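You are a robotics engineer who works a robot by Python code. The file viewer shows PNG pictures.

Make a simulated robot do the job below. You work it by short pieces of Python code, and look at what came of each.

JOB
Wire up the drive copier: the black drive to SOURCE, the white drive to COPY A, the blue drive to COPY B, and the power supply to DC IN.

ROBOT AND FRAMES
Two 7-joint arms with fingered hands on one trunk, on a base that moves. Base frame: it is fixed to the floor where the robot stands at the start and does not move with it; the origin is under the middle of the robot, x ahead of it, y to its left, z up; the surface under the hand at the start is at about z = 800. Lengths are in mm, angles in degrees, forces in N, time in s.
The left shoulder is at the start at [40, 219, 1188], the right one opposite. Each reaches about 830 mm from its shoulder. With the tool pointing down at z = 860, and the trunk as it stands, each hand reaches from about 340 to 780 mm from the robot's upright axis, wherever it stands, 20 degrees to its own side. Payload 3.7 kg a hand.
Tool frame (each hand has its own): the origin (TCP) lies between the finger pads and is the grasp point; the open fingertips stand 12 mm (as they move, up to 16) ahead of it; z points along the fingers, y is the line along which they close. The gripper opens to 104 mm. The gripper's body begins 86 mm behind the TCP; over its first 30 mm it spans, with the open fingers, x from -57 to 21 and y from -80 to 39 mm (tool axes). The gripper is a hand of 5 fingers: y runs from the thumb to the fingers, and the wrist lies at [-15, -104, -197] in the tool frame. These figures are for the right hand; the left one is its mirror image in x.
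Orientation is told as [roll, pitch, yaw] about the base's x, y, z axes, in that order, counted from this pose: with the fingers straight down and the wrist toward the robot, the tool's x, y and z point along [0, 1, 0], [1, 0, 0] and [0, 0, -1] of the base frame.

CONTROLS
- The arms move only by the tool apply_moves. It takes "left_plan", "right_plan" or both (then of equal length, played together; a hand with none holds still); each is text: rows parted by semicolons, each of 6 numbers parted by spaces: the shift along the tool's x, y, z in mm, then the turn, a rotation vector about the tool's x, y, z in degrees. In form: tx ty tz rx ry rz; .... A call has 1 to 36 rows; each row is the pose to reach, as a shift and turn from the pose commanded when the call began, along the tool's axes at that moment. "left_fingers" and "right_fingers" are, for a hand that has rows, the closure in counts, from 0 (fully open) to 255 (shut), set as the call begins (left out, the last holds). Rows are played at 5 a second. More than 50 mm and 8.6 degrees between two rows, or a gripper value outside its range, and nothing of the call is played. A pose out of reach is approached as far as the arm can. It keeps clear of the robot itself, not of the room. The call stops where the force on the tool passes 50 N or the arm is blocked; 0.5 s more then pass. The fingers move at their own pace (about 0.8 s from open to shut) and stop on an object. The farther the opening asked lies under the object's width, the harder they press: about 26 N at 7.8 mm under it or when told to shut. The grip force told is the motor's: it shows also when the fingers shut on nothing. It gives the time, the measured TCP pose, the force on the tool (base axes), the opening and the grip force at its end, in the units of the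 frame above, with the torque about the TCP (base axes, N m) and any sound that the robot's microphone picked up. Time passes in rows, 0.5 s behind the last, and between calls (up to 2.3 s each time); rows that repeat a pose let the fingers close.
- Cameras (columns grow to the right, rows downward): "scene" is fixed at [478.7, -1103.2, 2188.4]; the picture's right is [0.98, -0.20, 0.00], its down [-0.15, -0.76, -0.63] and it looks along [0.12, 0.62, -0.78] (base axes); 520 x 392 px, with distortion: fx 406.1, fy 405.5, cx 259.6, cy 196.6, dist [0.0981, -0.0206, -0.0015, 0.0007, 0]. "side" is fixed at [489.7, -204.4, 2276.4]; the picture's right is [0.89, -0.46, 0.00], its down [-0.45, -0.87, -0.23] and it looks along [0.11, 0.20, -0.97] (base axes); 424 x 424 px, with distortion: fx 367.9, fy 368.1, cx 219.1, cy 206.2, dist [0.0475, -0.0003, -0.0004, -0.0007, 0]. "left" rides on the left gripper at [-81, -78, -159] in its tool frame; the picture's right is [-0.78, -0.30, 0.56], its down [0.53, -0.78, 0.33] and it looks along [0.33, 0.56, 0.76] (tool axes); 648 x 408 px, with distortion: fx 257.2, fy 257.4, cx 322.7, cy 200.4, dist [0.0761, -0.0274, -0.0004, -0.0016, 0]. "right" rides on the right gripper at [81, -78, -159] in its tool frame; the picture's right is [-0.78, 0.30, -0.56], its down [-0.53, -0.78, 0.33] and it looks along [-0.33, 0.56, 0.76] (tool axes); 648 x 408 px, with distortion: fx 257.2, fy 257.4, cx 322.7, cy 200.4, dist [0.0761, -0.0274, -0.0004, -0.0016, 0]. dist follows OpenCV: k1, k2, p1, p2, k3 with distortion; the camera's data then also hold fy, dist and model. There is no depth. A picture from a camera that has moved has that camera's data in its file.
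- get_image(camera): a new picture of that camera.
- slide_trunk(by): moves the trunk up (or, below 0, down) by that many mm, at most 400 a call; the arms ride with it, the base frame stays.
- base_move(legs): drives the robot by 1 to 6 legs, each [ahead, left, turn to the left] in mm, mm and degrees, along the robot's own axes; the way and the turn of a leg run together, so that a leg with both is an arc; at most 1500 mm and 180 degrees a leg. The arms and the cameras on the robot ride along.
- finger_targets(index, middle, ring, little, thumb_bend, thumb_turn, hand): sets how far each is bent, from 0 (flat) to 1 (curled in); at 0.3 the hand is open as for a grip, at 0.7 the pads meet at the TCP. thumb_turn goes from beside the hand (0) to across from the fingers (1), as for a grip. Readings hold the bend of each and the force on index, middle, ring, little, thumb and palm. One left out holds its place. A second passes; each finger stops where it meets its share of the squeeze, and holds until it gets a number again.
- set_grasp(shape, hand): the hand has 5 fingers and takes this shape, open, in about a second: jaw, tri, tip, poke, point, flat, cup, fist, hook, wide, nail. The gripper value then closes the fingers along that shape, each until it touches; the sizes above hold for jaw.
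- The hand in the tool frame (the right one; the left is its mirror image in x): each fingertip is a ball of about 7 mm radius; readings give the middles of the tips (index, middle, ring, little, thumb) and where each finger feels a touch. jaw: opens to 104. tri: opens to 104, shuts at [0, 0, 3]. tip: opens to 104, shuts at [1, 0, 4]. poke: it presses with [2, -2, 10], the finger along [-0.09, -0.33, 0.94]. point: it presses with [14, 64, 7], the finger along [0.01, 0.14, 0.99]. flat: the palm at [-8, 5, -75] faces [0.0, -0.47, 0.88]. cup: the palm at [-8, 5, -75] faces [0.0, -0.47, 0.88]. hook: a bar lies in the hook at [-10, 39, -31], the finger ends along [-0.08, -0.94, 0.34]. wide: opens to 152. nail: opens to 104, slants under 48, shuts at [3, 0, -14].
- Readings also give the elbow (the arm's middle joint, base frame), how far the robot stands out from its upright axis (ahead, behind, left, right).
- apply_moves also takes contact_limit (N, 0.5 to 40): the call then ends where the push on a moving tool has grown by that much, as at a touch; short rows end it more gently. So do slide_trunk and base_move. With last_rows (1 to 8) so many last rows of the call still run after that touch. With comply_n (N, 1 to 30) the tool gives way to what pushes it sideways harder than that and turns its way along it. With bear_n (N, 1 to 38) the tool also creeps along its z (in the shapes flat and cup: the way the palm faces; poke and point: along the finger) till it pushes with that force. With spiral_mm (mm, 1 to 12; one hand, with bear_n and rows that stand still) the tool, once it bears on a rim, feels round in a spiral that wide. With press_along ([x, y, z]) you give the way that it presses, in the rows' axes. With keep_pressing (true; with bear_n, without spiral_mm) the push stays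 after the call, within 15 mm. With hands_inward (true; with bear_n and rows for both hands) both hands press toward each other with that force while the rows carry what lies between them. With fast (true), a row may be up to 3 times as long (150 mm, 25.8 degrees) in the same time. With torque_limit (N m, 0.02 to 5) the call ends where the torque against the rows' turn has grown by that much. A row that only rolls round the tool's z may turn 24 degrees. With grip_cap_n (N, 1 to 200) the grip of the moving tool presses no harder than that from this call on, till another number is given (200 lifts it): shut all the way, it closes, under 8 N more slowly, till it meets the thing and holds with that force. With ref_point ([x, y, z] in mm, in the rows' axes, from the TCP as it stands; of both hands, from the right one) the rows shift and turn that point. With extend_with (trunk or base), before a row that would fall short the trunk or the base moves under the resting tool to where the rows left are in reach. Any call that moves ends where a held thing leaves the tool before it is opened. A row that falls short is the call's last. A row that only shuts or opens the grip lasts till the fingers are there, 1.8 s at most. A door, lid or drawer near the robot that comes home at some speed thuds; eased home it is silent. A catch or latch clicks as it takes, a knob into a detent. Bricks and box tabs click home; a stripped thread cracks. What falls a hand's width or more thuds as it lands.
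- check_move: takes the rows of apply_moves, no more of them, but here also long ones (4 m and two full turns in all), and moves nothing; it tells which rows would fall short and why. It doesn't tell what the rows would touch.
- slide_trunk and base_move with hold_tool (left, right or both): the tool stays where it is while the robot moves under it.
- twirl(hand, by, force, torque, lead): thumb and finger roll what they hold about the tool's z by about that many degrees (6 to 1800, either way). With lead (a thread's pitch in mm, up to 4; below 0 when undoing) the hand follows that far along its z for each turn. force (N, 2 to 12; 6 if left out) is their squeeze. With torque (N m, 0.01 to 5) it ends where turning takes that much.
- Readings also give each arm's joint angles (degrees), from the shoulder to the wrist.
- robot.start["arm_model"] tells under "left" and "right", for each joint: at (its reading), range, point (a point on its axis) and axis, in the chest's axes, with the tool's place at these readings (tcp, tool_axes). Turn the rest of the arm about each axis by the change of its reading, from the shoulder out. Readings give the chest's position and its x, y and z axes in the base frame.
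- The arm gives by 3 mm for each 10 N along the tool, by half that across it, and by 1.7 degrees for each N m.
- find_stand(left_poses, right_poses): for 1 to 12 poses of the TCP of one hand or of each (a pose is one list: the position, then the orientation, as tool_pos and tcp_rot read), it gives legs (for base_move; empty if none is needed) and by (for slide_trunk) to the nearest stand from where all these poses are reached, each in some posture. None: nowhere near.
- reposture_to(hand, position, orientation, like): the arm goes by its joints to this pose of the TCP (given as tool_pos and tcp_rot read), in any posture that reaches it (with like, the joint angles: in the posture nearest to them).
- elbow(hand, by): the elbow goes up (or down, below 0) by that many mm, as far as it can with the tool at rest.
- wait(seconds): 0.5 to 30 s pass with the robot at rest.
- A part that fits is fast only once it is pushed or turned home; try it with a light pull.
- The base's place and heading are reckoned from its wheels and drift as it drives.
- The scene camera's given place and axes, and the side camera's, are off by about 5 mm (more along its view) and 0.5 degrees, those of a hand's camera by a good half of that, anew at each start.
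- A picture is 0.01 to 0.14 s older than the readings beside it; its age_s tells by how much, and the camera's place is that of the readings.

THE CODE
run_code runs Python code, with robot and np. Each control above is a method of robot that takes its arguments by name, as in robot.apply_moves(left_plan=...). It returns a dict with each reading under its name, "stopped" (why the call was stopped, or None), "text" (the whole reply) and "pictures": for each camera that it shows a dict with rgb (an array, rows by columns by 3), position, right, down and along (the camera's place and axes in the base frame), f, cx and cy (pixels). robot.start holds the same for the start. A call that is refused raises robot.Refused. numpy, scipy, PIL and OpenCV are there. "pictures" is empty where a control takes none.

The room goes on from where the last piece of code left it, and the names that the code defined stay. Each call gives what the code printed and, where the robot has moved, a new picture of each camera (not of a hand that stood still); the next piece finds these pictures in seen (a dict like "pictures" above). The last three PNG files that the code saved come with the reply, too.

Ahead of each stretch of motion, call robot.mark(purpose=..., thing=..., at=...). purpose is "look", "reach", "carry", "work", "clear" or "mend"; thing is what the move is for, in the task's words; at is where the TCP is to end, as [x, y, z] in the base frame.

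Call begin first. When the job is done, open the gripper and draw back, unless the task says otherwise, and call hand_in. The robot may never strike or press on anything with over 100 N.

Request:
begin()

```text
The code runs in /workdir/runs/start0.
time: 0.0
left_tool_pos: [549.5, 155.4, 1074.1]
left_tcp_rot: [-0.1, 0.1, 0.0]
left_contact_force: [-0.5, 0.0, 1.1]
left_torque: [-0.01, 0.0, 0.0]
left_finger_gap: 103.7
left_finger_force: 0.0
left_shape: jaw
left_bend: [0.3, 0.3, 0.3, 0.3, 0.3, 0.97]
left_finger forces: [0.0, 0.1, 0.0, 0.1, 0.0, 0.1]
left_fingertips: [[-6.1, 57.8, 3.5], [10.4, 58.8, 4.0], [27.6, 60.3, 0.1], [43.5, 57.2, -18.5], [0.1, -59.0, 2.0]]
left_joint angles: [75.7, 35.1, -54.0, 102.4, 51.0, -98.1, 51.1]
left_elbow: [303.5, 386.4, 1132.5]
right_tool_pos: [528.3, -277.1, 1085.5]
right_tcp_rot: [0.1, 0.1, -0.1]
right_contact_force: [-0.2, -0.1, -0.4]
right_torque: [0.01, 0.0, 0.01]
right_finger_gap: 103.8
right_finger_force: 0.0
right_shape: jaw
right_bend: [0.3, 0.3, 0.3, 0.3, 0.3, 0.97]
right_finger forces: [0.0, 0.0, 0.1, 0.1, 0.0, 0.1]
right_fingertips: [[5.3, 58.5, 2.6], [-11.2, 59.2, 4.4], [-27.8, 59.0, -0.2], [-43.5, 57.3, -19.0], [0.6, -58.5, 1.8]]
right_joint angles: [67.0, 50.2, -39.1, 106.2, -123.1, 97.0, -142.7]
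right_elbow: [241.3, -452.1, 1119.5]
trunk travel left (down, up): [-425.0, 46.0]
robot x, y, heading: [4.5, -1.2, -0.2]
stands out: [626.0, 325.0, 465.0, 535.0]
chest position: [2.1, -0.6, 1186.6]
chest axes: [[1.0, 0.0, -0.0027], [0.0, 1.0, 0.0005], [0.0027, -0.0005, 1.0]]
at 0 s; pictures: scene, right, left, side
```

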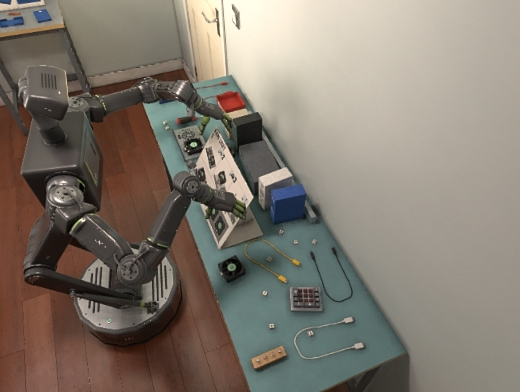

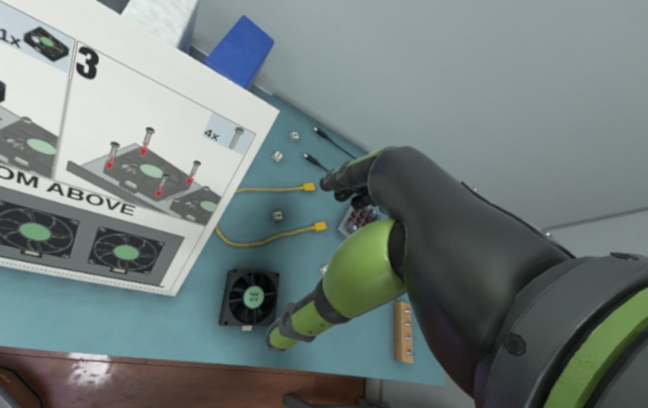

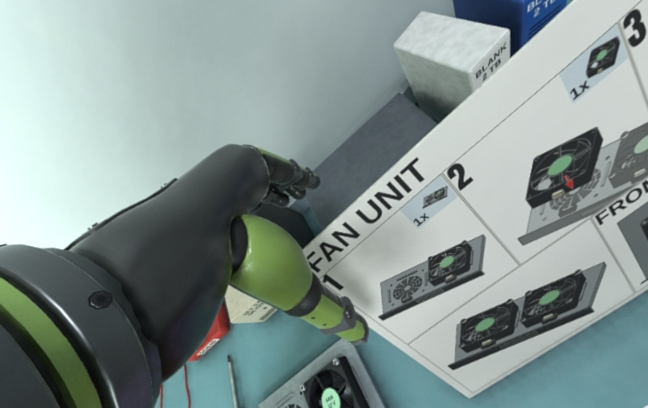

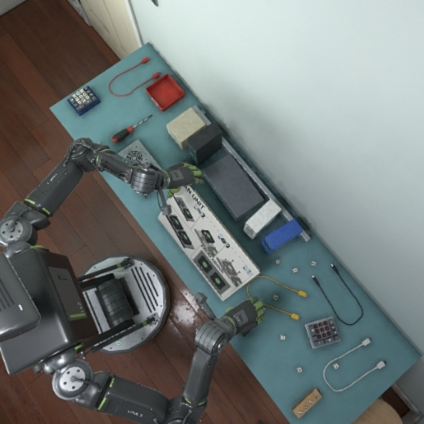

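```python
import cv2, json
from PIL import Image
print(robot.start.keys())
P=robot.start['pictures']
for k,v in P.items():
    print(k,{a:(b if a!='rgb' else b.shape) for a,b in v.items()})
def save(img,name,s=1,box=None):
    if box: img=img[box[1]:box[3],box[0]:box[2]]
    im=Image.fromarray(img); im=im.resize((int(im.width*s),int(im.height*s)),Image.BICUBIC); im.save(name)
save(P['scene']['rgb'],'a.png',5,(140,60,420,392))
save(P['side']['rgb'],'b.png',4,(40,30,424,424))
print(robot.start['arm_model'])
```

```text
dict_keys(['stopped', 'text', 'time', 'left_tool_pos', 'left_tcp_rot', 'left_contact_force', 'left_torque', 'left_finger_gap', 'left_finger_force', 'left_shape', 'left_bend', 'left_finger forces', 'left_fingertips', 'left_joint angles', 'left_elbow', 'right_tool_pos', 'right_tcp_rot', 'right_contact_force', 'right_torque', 'right_finger_gap', 'right_finger_force', 'right_shape', 'right_bend', 'right_finger forces', 'right_fingertips', 'right_joint angles', 'right_elbow', 'trunk travel left (down, up)', 'robot x, y, heading', 'stands out', 'chest position', 'chest axes', 'pictures', 'arm_model'])
scene {'position': array([  478.7, -1103.2,  2188.4]), 'right': array([ 0.9807, -0.1955,  0.    ]), 'down': array([-0.1516, -0.7605, -0.6314]), 'along': array([ 0.1234,  0.6192, -0.7755]), 'f': 406.1, 'cx': 259.6, 'cy': 196.6, 'fy': 405.5, 'dist': array([ 0.0981, -0.0206, -0.0015,  0.0007,  0.    ]), 'model': 'radial', 'age_s': 0.085, 'rgb': (392, 520, 3)}
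right {'position': array([ 448.8, -197. , 1245.1]), 'right': array([ 0.2976, -0.7754,  0.557 ]), 'down': array([-0.7767, -0.5359, -0.3311]), 'along': array([ 0.5551, -0.3341, -0.7617]), 'f': 257.2, 'cx': 322.7, 'cy': 200.4, 'fy': 257.4, 'dist': array([ 0.0761, -0.0274, -0.0004, -0.0016,  0.    ]), 'model': 'radial', 'age_s': 0.086, 'rgb': (408, 648, 3)}
left {'position': array([ 471.4,   74.4, 1234.7]), 'right': array([-0.2966, -0.776 , -0.5565]), 'down': array([-0.7772,  0.5349, -0.3315]), 'along': array([ 0.555 ,  0.3342, -0.7618]), 'f': 257.2, 'cx': 322.7, 'cy': 200.4, 'fy': 257.4, 'dist': array([ 0.0761, -0.0274, -0.0004, -0.0016,  0.    ]), 'model': 'radial', 'age_s': 0.086, 'rgb': (408, 648, 3)}
side {'position': array([ 489.7, -204.4, 2276.4]), 'right': array([ 0.889, -0.458,  0.   ]), 'down': array([-0.4458, -0.8652, -0.2295]), 'along': array([ 0.1051,  0.204 , -0.9733]), 'f': 367.9, 'cx': 219.1, 'cy': 206.2, 'fy': 368.1, 'dist': array([ 0.0475, -0.0003, -0.0004, -0.0007,  0.    ]), 'model': 'radial', 'age_s': 0.1, 'rgb': (424, 424, 3)}
{'left': {'at': [75.73, 35.11, -54.02, 102.45, 50.98, -98.09, 51.1], 'range': [[-66.0, 170.0], [-23.0, 147.0], [-147.0, 147.0], [2.0, 144.0], [-164.0, 164.0], [-115.0, 115.0], [-172.0, 172.0]], 'point': [[36.8, 151.2, 0.6], [36.8, 219.8, 0.6], [112.3, 274.5, -18.4], [300.3, 388.9, -53.7], [356.8, 325.1, -9.8], [438.3, 171.8, 87.5], [471.6, 171.8, 43.7]], 'axis': [[0.0, -1.0, 0.0005], [0.2439, 0.0005, 0.9698], [-0.7934, -0.575, 0.1998], [0.1302, -0.481, -0.867], [-0.4097, 0.7702, -0.4888], [-0.6195, -0.6283, -0.4707], [-0.6053, 0.0005, 0.796]], 'slides': [False, False, False, False, False, False, False], 'tcp': [543.6, 156.7, -109.3], 'tool_axes': [[0.0, 1.0, -0.0007], [1.0, 0.0, 0.0044], [0.0044, -0.0007, -1.0]]}, 'right': {'at':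 [67.0, 50.25, -39.11, 106.21, -123.06, 97.03, -142.67], 'range': [[-66.0, 170.0], [-23.0, 147.0], [-147.0, 147.0], [2.0, 144.0], [-164.0, 164.0], [-115.0, 115.0], [-172.0, 172.0]], 'point': [[36.8, -150.0, 0.8], [36.8, -218.5, 0.8], [92.9, -291.7, -22.8], [238.7, -454.4, -67.3], [306.1, -410.4, -15.3], [416.4, -290.5, 99.2], [449.6, -290.5, 55.4]], 'axis': [[0.0, -1.0, 0.0005], [-0.3883, -0.0005, -0.9215], [0.5893, -0.769, -0.2479], [-0.3048, -0.4957, 0.8132], [0.554, 0.6023, 0.5748], [-0.483, 0.7948, -0.3673], [0.6052, -0.0002, -0.7961]], 'slides': [False, False, False, False, False, False, False], 'tcp': [521.6, -275.6, -97.6], 'tool_axes': [[-0.0004, 1.0, -0.0005], [1.0, 0.0004, 0.0042], [0.0042, -0.0005, -1.0]]}}
at 0 s; pictures: a.png, b.png
```

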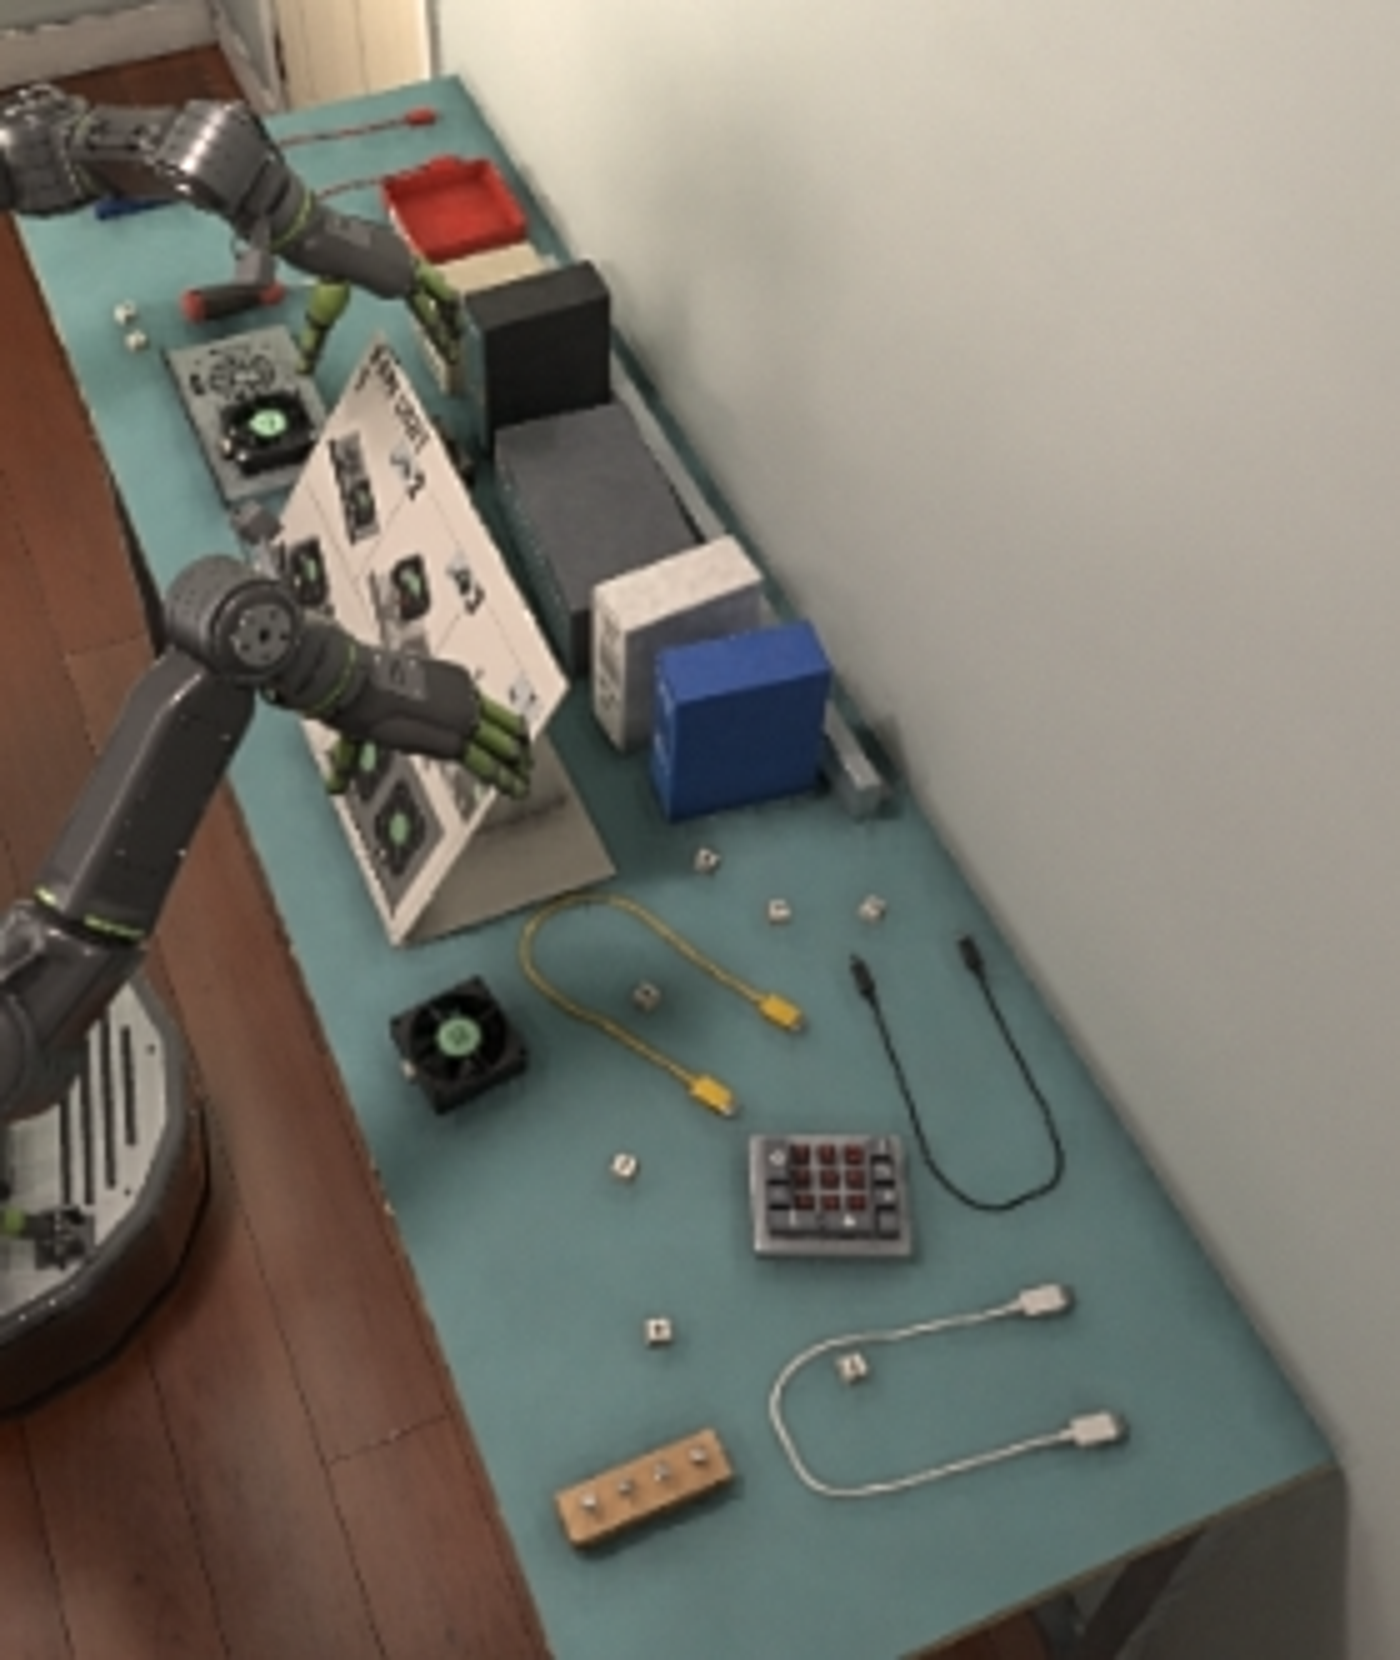

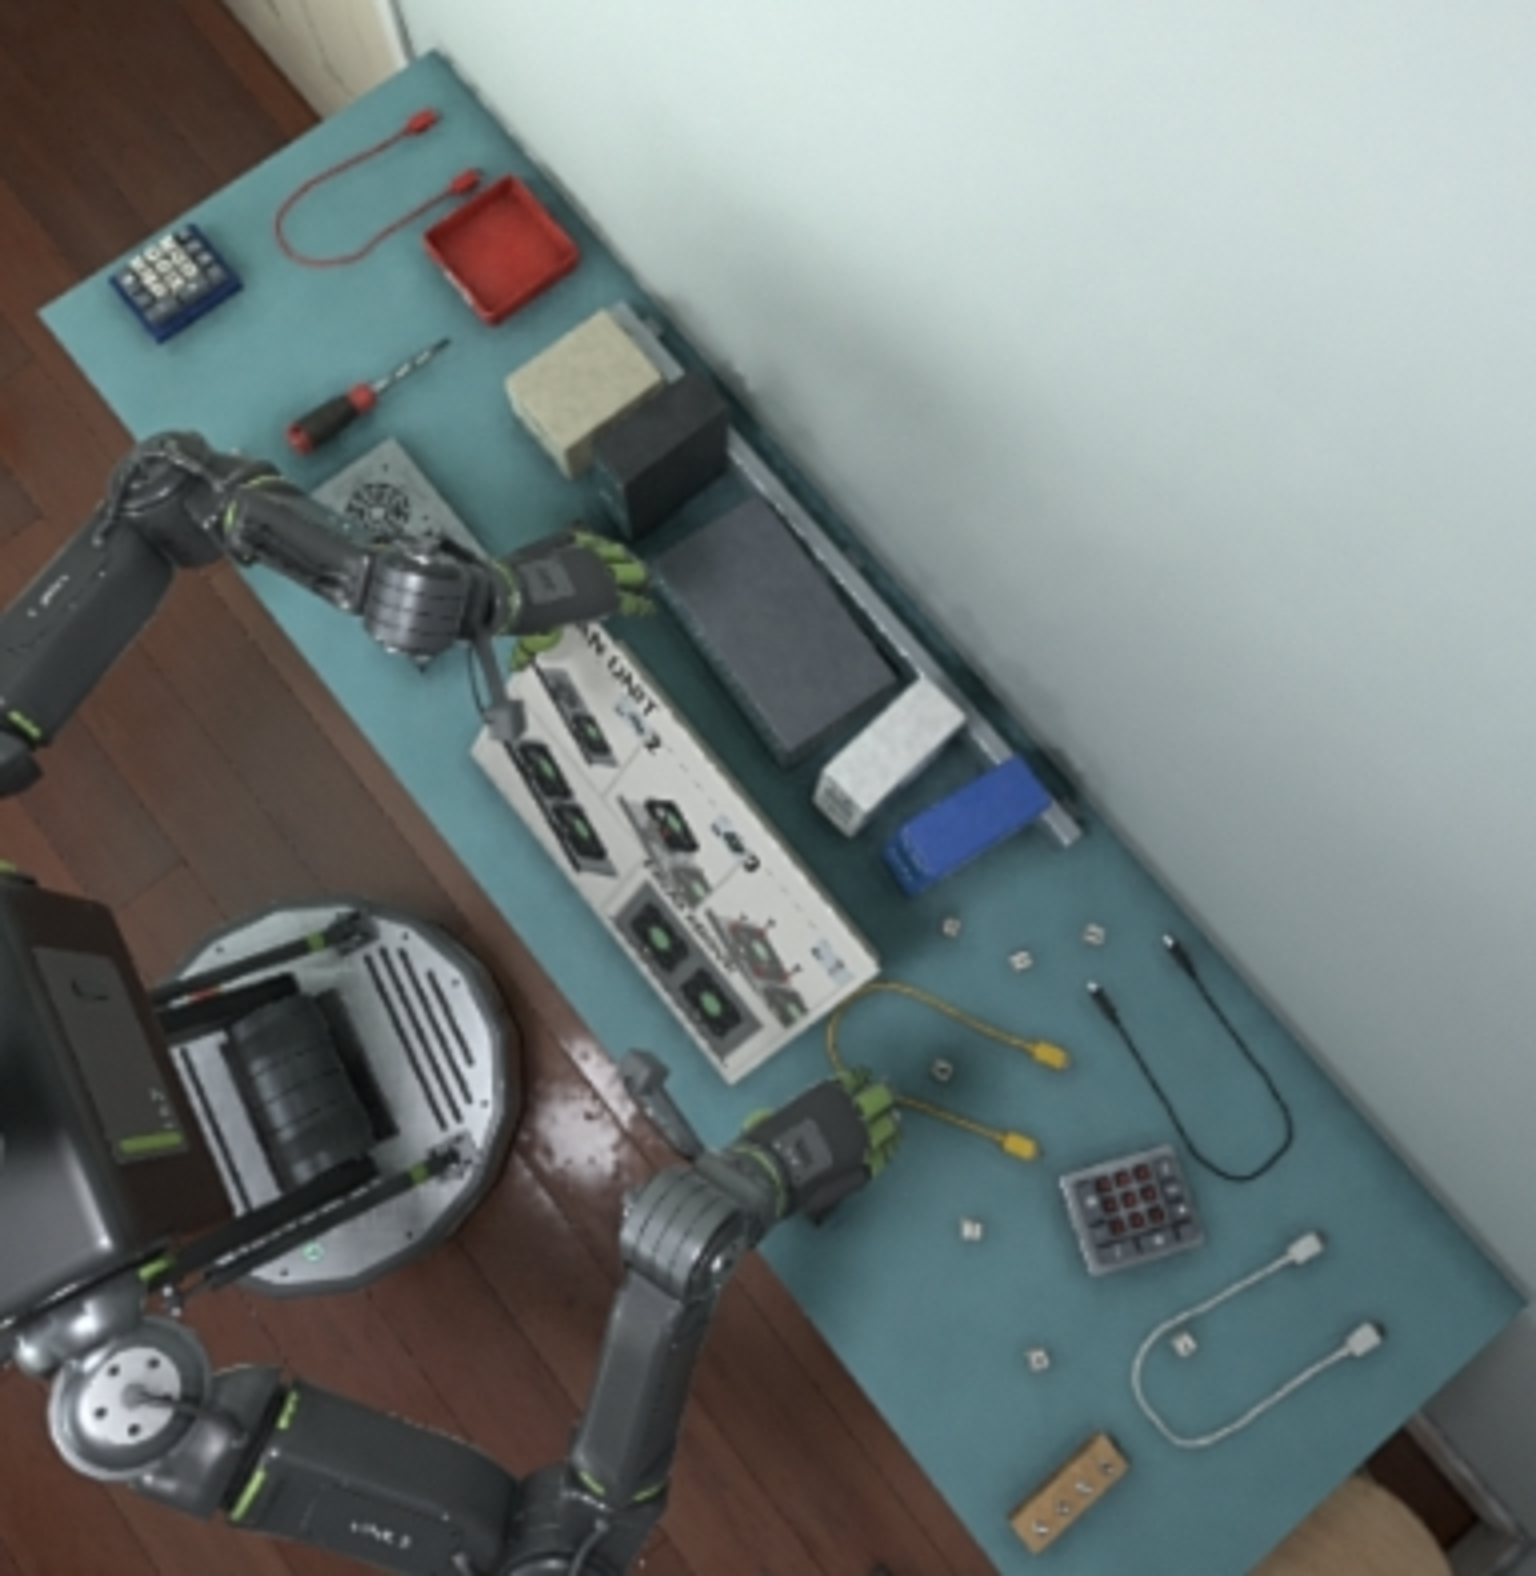

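```python
from scipy.spatial.transform import Rotation as Rot
np.set_printoptions(precision=1,suppress=True,linewidth=150)
def KD(c): return np.array([[c['f'],0,c['cx']],[0,c.get('fy',c['f']),c['cy']],[0,0,1.]]),np.array(c['dist'],float)
def Rc(c): return np.array([c['right'],c['down'],c['along']],float)
def ray(c,uv):
    K,D=KD(c); p=cv2.undistortPoints(np.array(uv,float).reshape(1,1,2),K,D).ravel()
    d=Rc(c).T@np.array([p[0],p[1],1]); return np.array(c['position'],float),d/np.linalg.norm(d)
def onz(c,uv,z):
    o,d=ray(c,uv); return o+d*(z-o[2])/d[2]
def proj(c,X):
    K,D=KD(c); X=np.array(X,float).reshape(-1,3); Xc=(X-c['position'])@Rc(c).T
    x=Xc[:,0]/Xc[:,2]; y=Xc[:,1]/Xc[:,2]; r2=x*x+y*y
    k=1+D[0]*r2+D[1]*r2**2+D[4]*r2**3
    xd=x*k+2*D[2]*x*y+D[3]*(r2+2*x*x); yd=y*k+D[2]*(r2+2*y*y)+2*D[3]*x*y
    return np.stack([K[0,0]*xd+K[0,2],K[1,1]*yd+K[1,2]],1).squeeze()
def tri(obs):
    A=np.zeros((3,3));b=np.zeros(3);rs=[]
    for c,uv in obs:
        o,d=ray(c,uv);M=np.eye(3)-np.outer(d,d);A+=M;b+=M@o;rs.append((o,M))
    X=np.linalg.solve(A,b); return X,np.array([np.linalg.norm(M@(X-o)) for o,M in rs])
def avg(cam,n=8):
    ims=[robot.get_image(camera=cam)['pictures'][cam] for i in range(n)]
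    c=dict(ims[-1]); c['rgb']=np.mean([i['rgb'].astype(float) for i in ims],0).round().astype(np.uint8); return c
S0={k:avg(k,10) for k in ['scene','side','left','right']}
A=lambda x,y:(140+(x+.5)/5-.5,60+(y+.5)/5-.5)
B=lambda x,y:(40+(x+.5)/4-.5,30+(y+.5)/4-.5)
pts={'boardTR':(A(569,685),B(880,968)),'boardBR':(A(395,943),B(731,1083)),'blue top back right':(A(830,668),B(1050,797)),'blue top front right':(A(676,700),B(927,877)),
'blue bot front right':(A(671,820),B(910,897)),'white top front right':(A(620,630),B(857,815)),'copier top front right':(A(572,612),B(790,752)),'copier top front left':(A(497,432),B(655,560)),
'copier top back left':(A(618,402),B(758,497)),'black top front right':(A(487,325),B(627,482)),'black top back right':(A(608,292),B(728,405)),'table far corner':(A(458,75),B(437,50)),'table near corner':(A(1337,1466),B(1526,1308)),
'yel1':(A(780,1012),B(1048,1053)),'yel2':(A(712,1094),B(1018,1145)),'wh1':(A(1043,1300),B(1303,1248)),'wh2':(A(1095,1429),B(1362,1339)),'bk1':(A(862,978),B(1103,1002)),'bk2':(A(971,953),B(1181,957)),'red1':(A(420,117),B(421,122))}
for k,(a,b) in pts.items(): print(k,*tri([(S0['scene'],a),(S0['side'],b)]))
save(S0['left']['rgb'],'a.png',2.5)
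save(S0['right']['rgb'],'b.png',2.5)
save(S0['side']['rgb'],'c.png',8,(150,95,330,275))
```

```text
boardTR [ 636.3 -204.3 1068. ] [0.9 0.9]
boardBR [ 488.  -233.9  816.6] [0.7 0.7]
blue top back right [ 857.1 -140.8  960.7] [2.8 2.8]
blue top front right [ 726.4 -153.6  966.2] [1.3 1.3]
blue bot front right [ 727.8 -157.1  811.6] [0.5 0.5]
white top front right [697.9 -76.4 967.4] [1.7 1.7]
copier top front right [678.5  13.8 893.4] [1.4 1.4]
copier top front left [652.  247.7 887.7] [0.4 0.4]
copier top back left [769.4 256.7 896.2] [2.8 2.8]
black top front right [654.7 303.2 967.2] [0.2 0.2]
black top back right [773.9 330.1 964.4] [2.1 2.1]
table far corner [717.5 937.8 793. ] [0.1 0.1]
table near corner [1047.4 -742.6  802.7] [2.7 2.7]
yel1 [ 772.5 -348.8  809.1] [1.7 1.7]
yel2 [ 703.9 -408.6  812.6] [1.4 1.4]
wh1 [ 892.4 -605.9  814.2] [1.7 1.7]
wh2 [ 897.  -695.2  813.5] [2.2 2.2]
bk1 [ 843.7 -331.5  808.7] [2.5 2.5]
bk2 [ 932.4 -328.5  813.3] [2.3 2.3]
red1 [661.9 858.7 798.8] [0.3 0.3]
at 0 s; pictures: a.png, b.png, c.png
```

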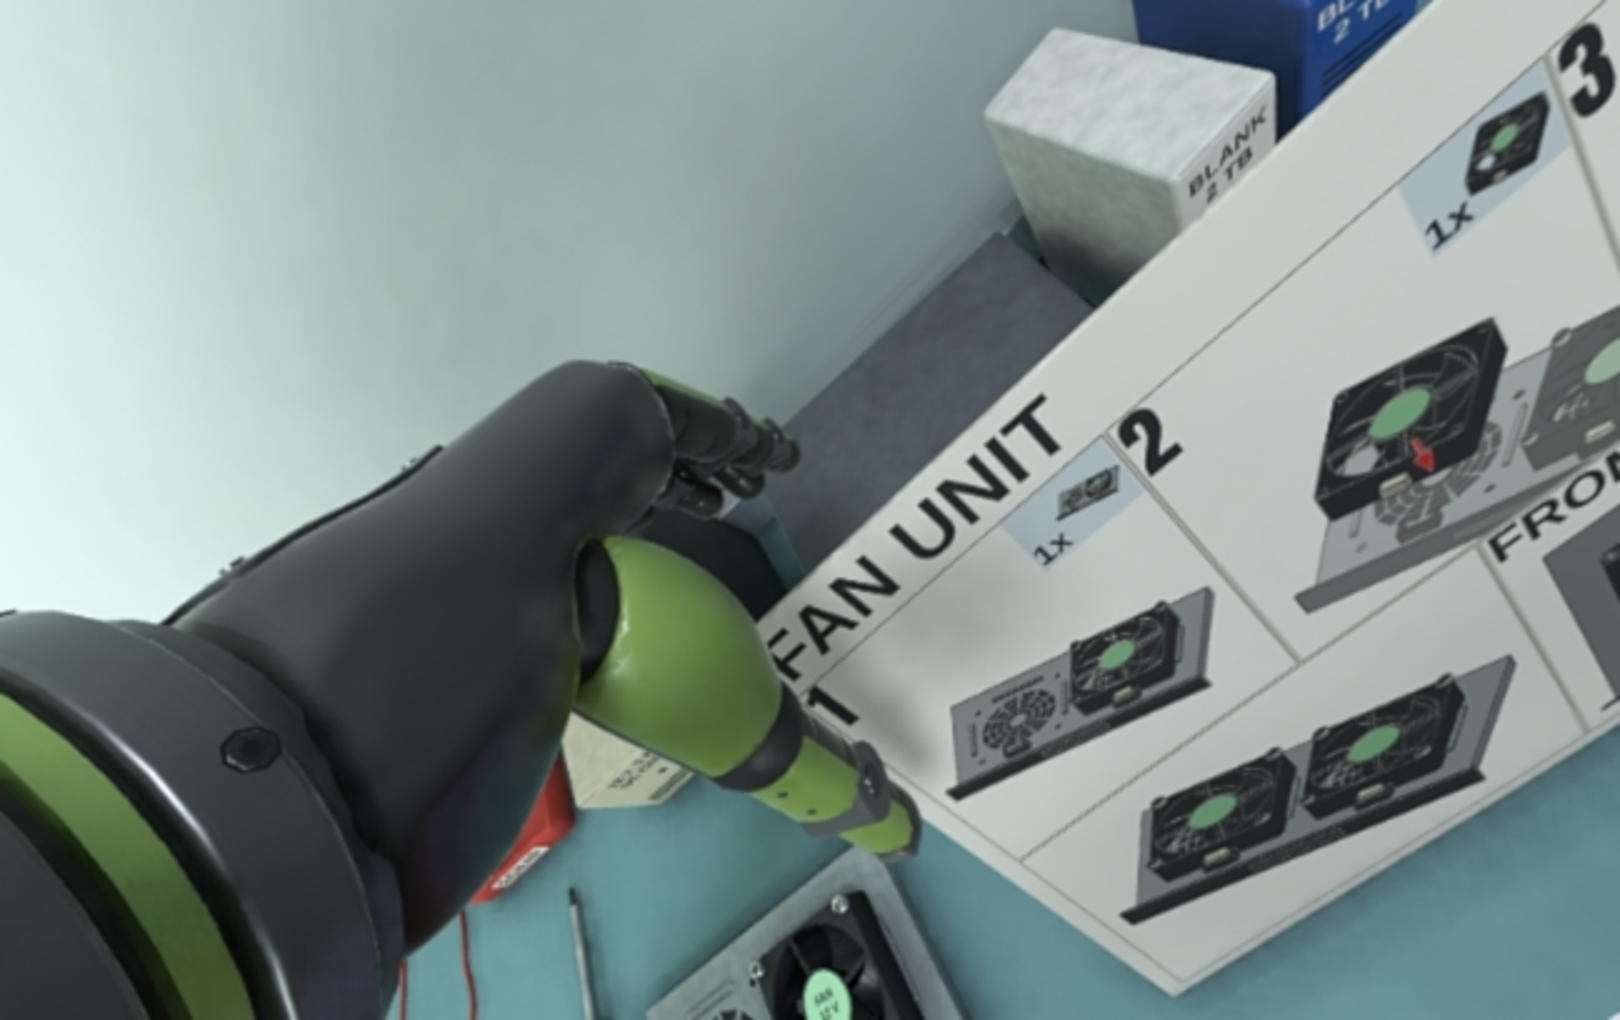

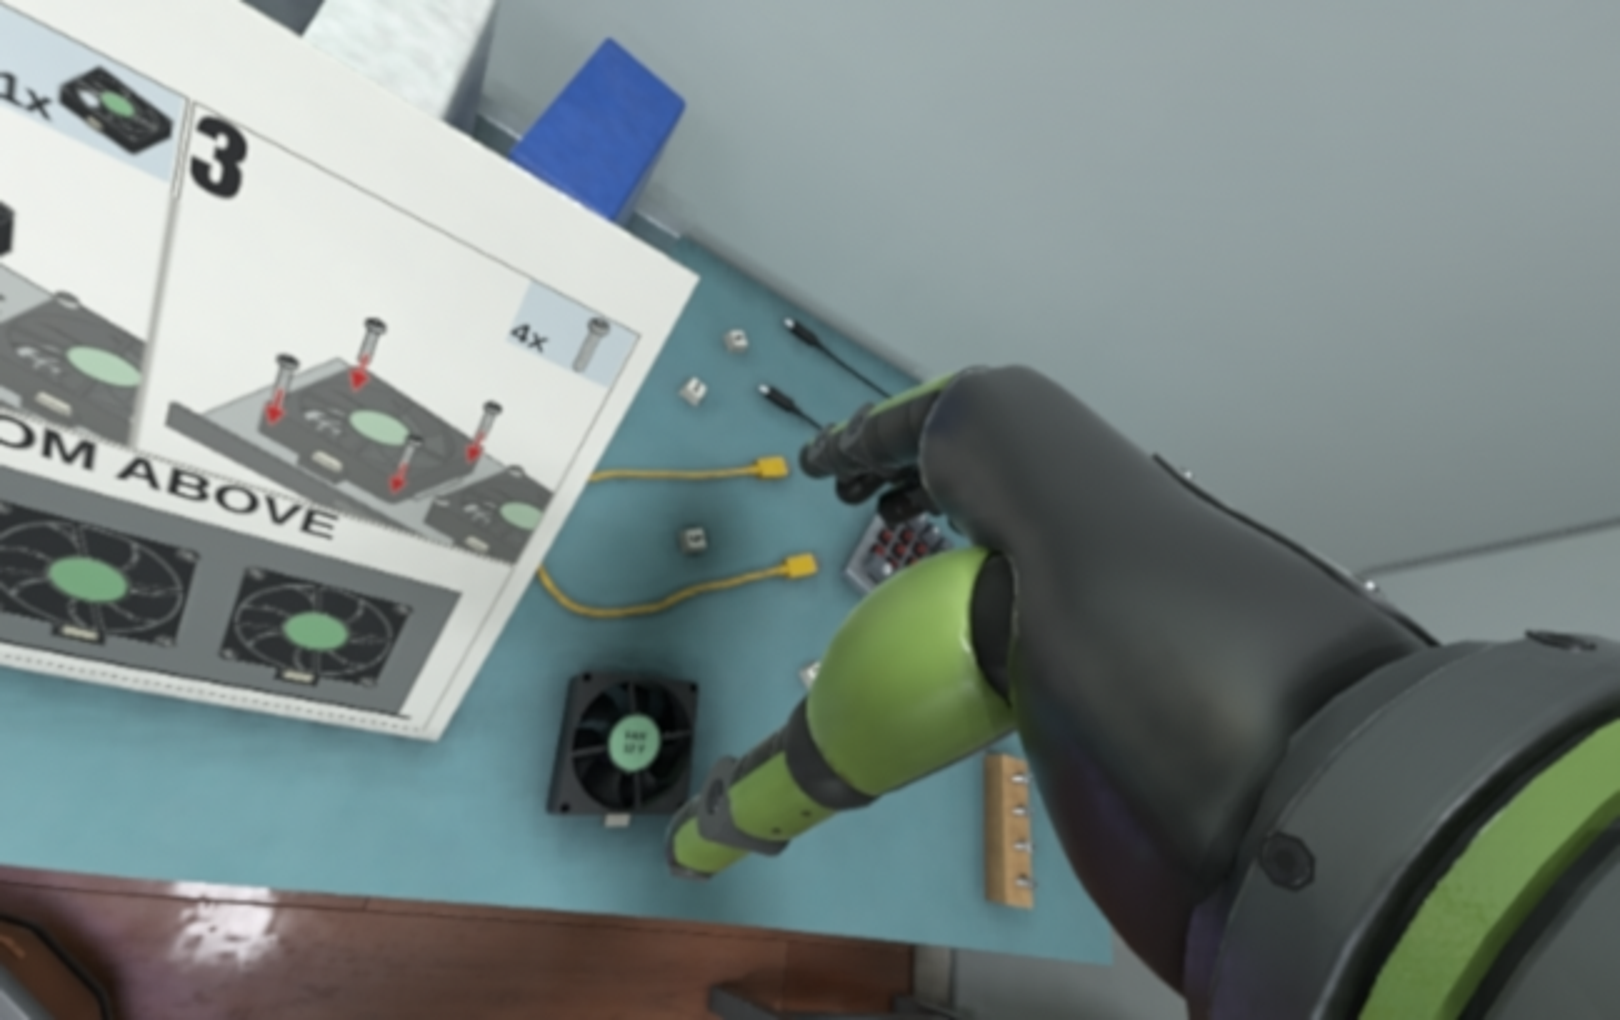

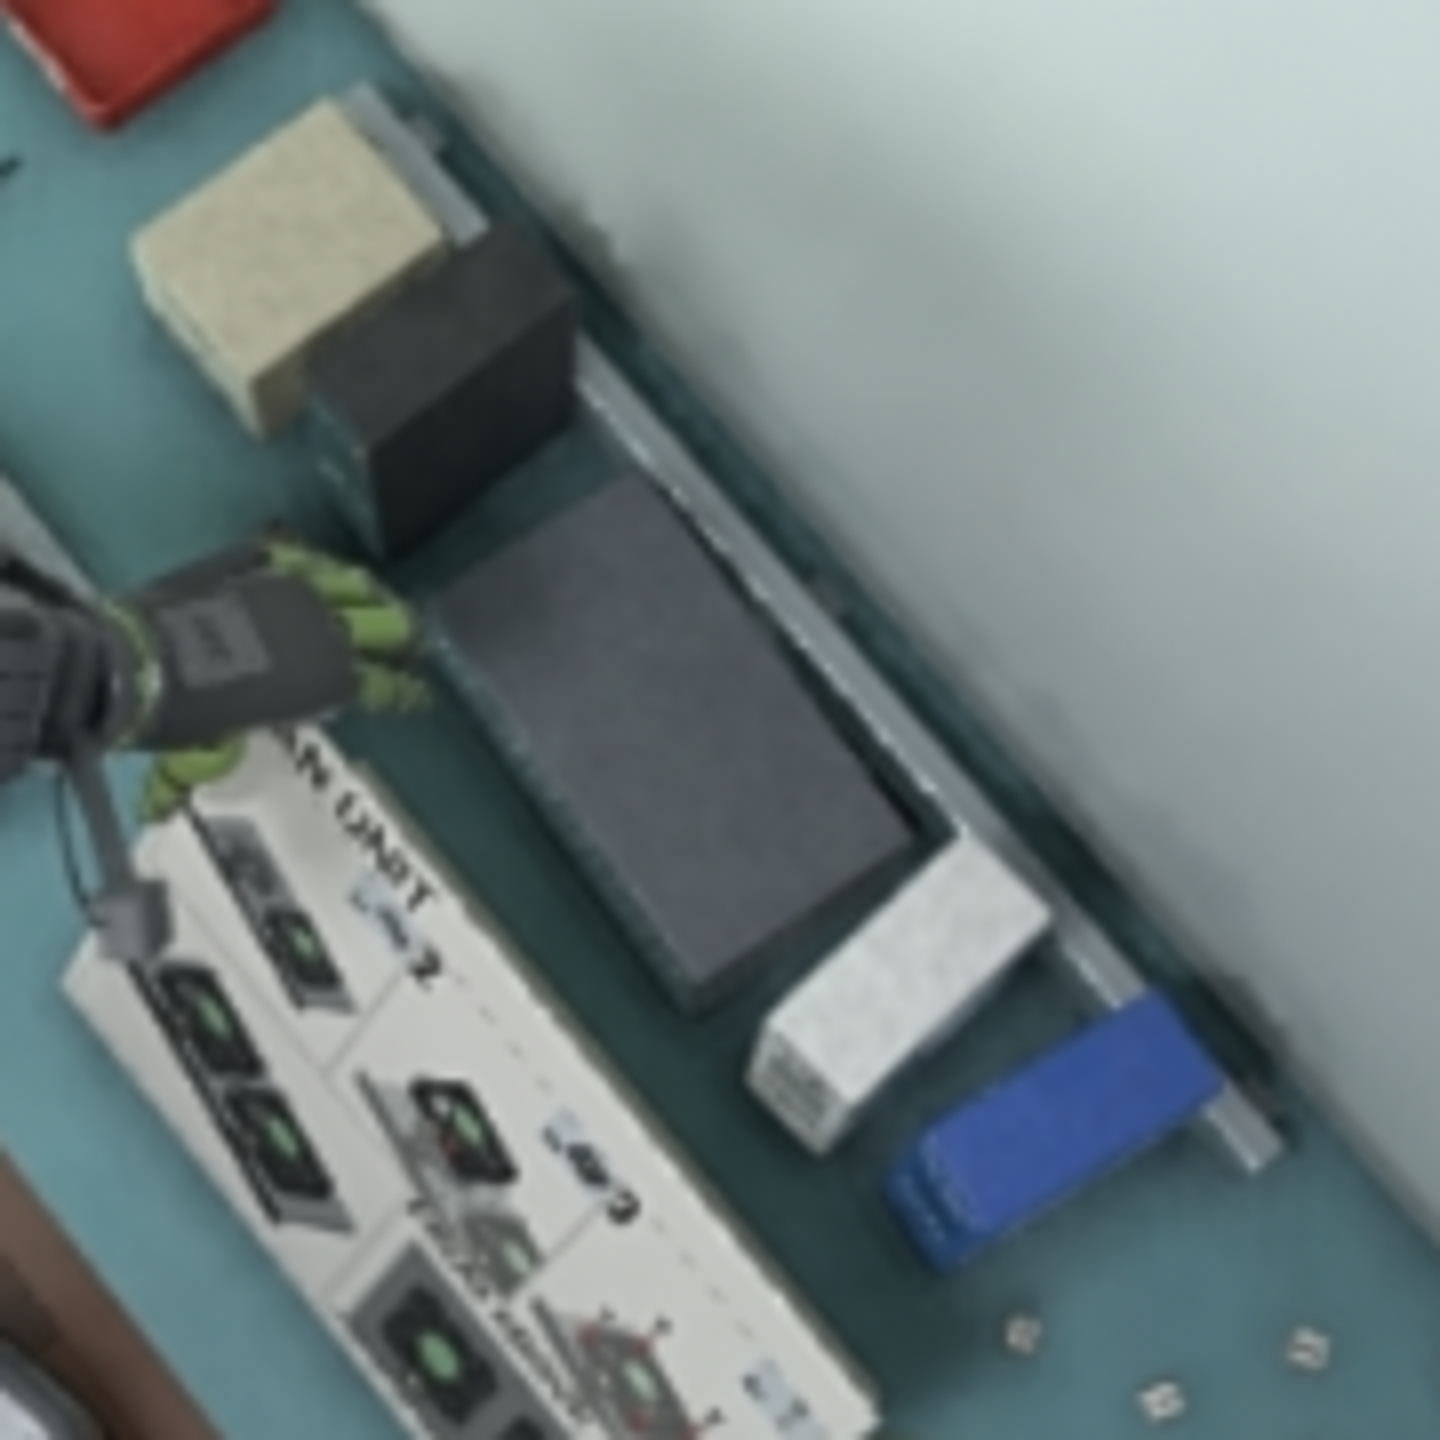

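```python
th=np.radians(11.1); U=np.array([np.cos(th),np.sin(th),0]); V=np.array([-np.sin(th),np.cos(th),0]); Z=np.array([0,0,1.])
def W(u,v,z): return u*U+v*V+z*Z
def toB(X): X=np.array(X); return np.stack([X@U,X@V,X@Z],-1)
def topview(c,z,u0,u1,v0,v1,s=1,grid=100,name=None):
    us=np.arange(u1,u0,-1/s); vs=np.arange(v1,v0,-1/s)
    G=us[:,None,None]*U+vs[None,:,None]*V+z*Z
    uv=proj(c,G.reshape(-1,3)).reshape(len(us),len(vs),2).astype(np.float32)
    im=cv2.remap(c['rgb'],uv[...,0],uv[...,1],cv2.INTER_CUBIC)
    if grid:
        for u in range(int(np.ceil(u0/grid)*grid),int(u1),grid):
            y=int((u1-u)*s); cv2.line(im,(0,y),(12,y),(255,255,0),1); cv2.putText(im,str(u),(14,y+4),0,.4,(255,255,0),1)
            for v in range(int(np.ceil(v0/grid)*grid),int(v1),grid): cv2.circle(im,(int((v1-v)*s),y),1,(255,255,0),-1)
        for v in range(int(np.ceil(v0/grid)*grid),int(v1),grid):
            x=int((v1-v)*s); cv2.line(im,(x,0),(x,12),(255,255,0),1); cv2.putText(im,str(v),(x-12,24),0,.4,(255,255,0),1)
    if name: Image.fromarray(im).save(name)
    return im
a=topview(S0['side'],802,300,950,-1000,900,1); b=topview(S0['scene'],802,300,950,-1000,900,1)
Image.fromarray(np.vstack([a,b])).save('a.png')
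save(S0['scene']['rgb'],'b.png',10,(185,115,290,260))
for k,(a,b) in pts.items(): print(k,toB(tri([(S0['scene'],a),(S0['side'],b)])[0]))
```

```text
boardTR [ 585.  -322.9 1068. ]
boardBR [ 433.8 -323.4  816.6]
blue top back right [ 814.  -303.2  960.7]
blue top front right [ 683.3 -290.6  966.2]
blue bot front right [ 683.9 -294.3  811.6]
white top front right [ 670.1 -209.3  967.4]
copier top front right [ 668.5 -117.1  893.4]
copier top front left [687.5 117.6 887.7]
copier top back left [804.5 103.8 896.2]
black top front right [700.8 171.5 967.2]
black top back right [823.  174.9 964.4]
table far corner [884.6 782.1 793. ]
table near corner [ 884.9 -930.3  802.7]
yel1 [ 690.9 -491.   809.1]
yel2 [ 612.  -536.5  812.6]
wh1 [ 759.  -766.4  814.2]
wh2 [ 746.3 -854.8  813.5]
bk1 [ 764.1 -487.7  808.7]
bk2 [ 851.7 -501.9  813.3]
red1 [814.8 715.2 798.8]
at 0 s; pictures: a.png, b.png
```

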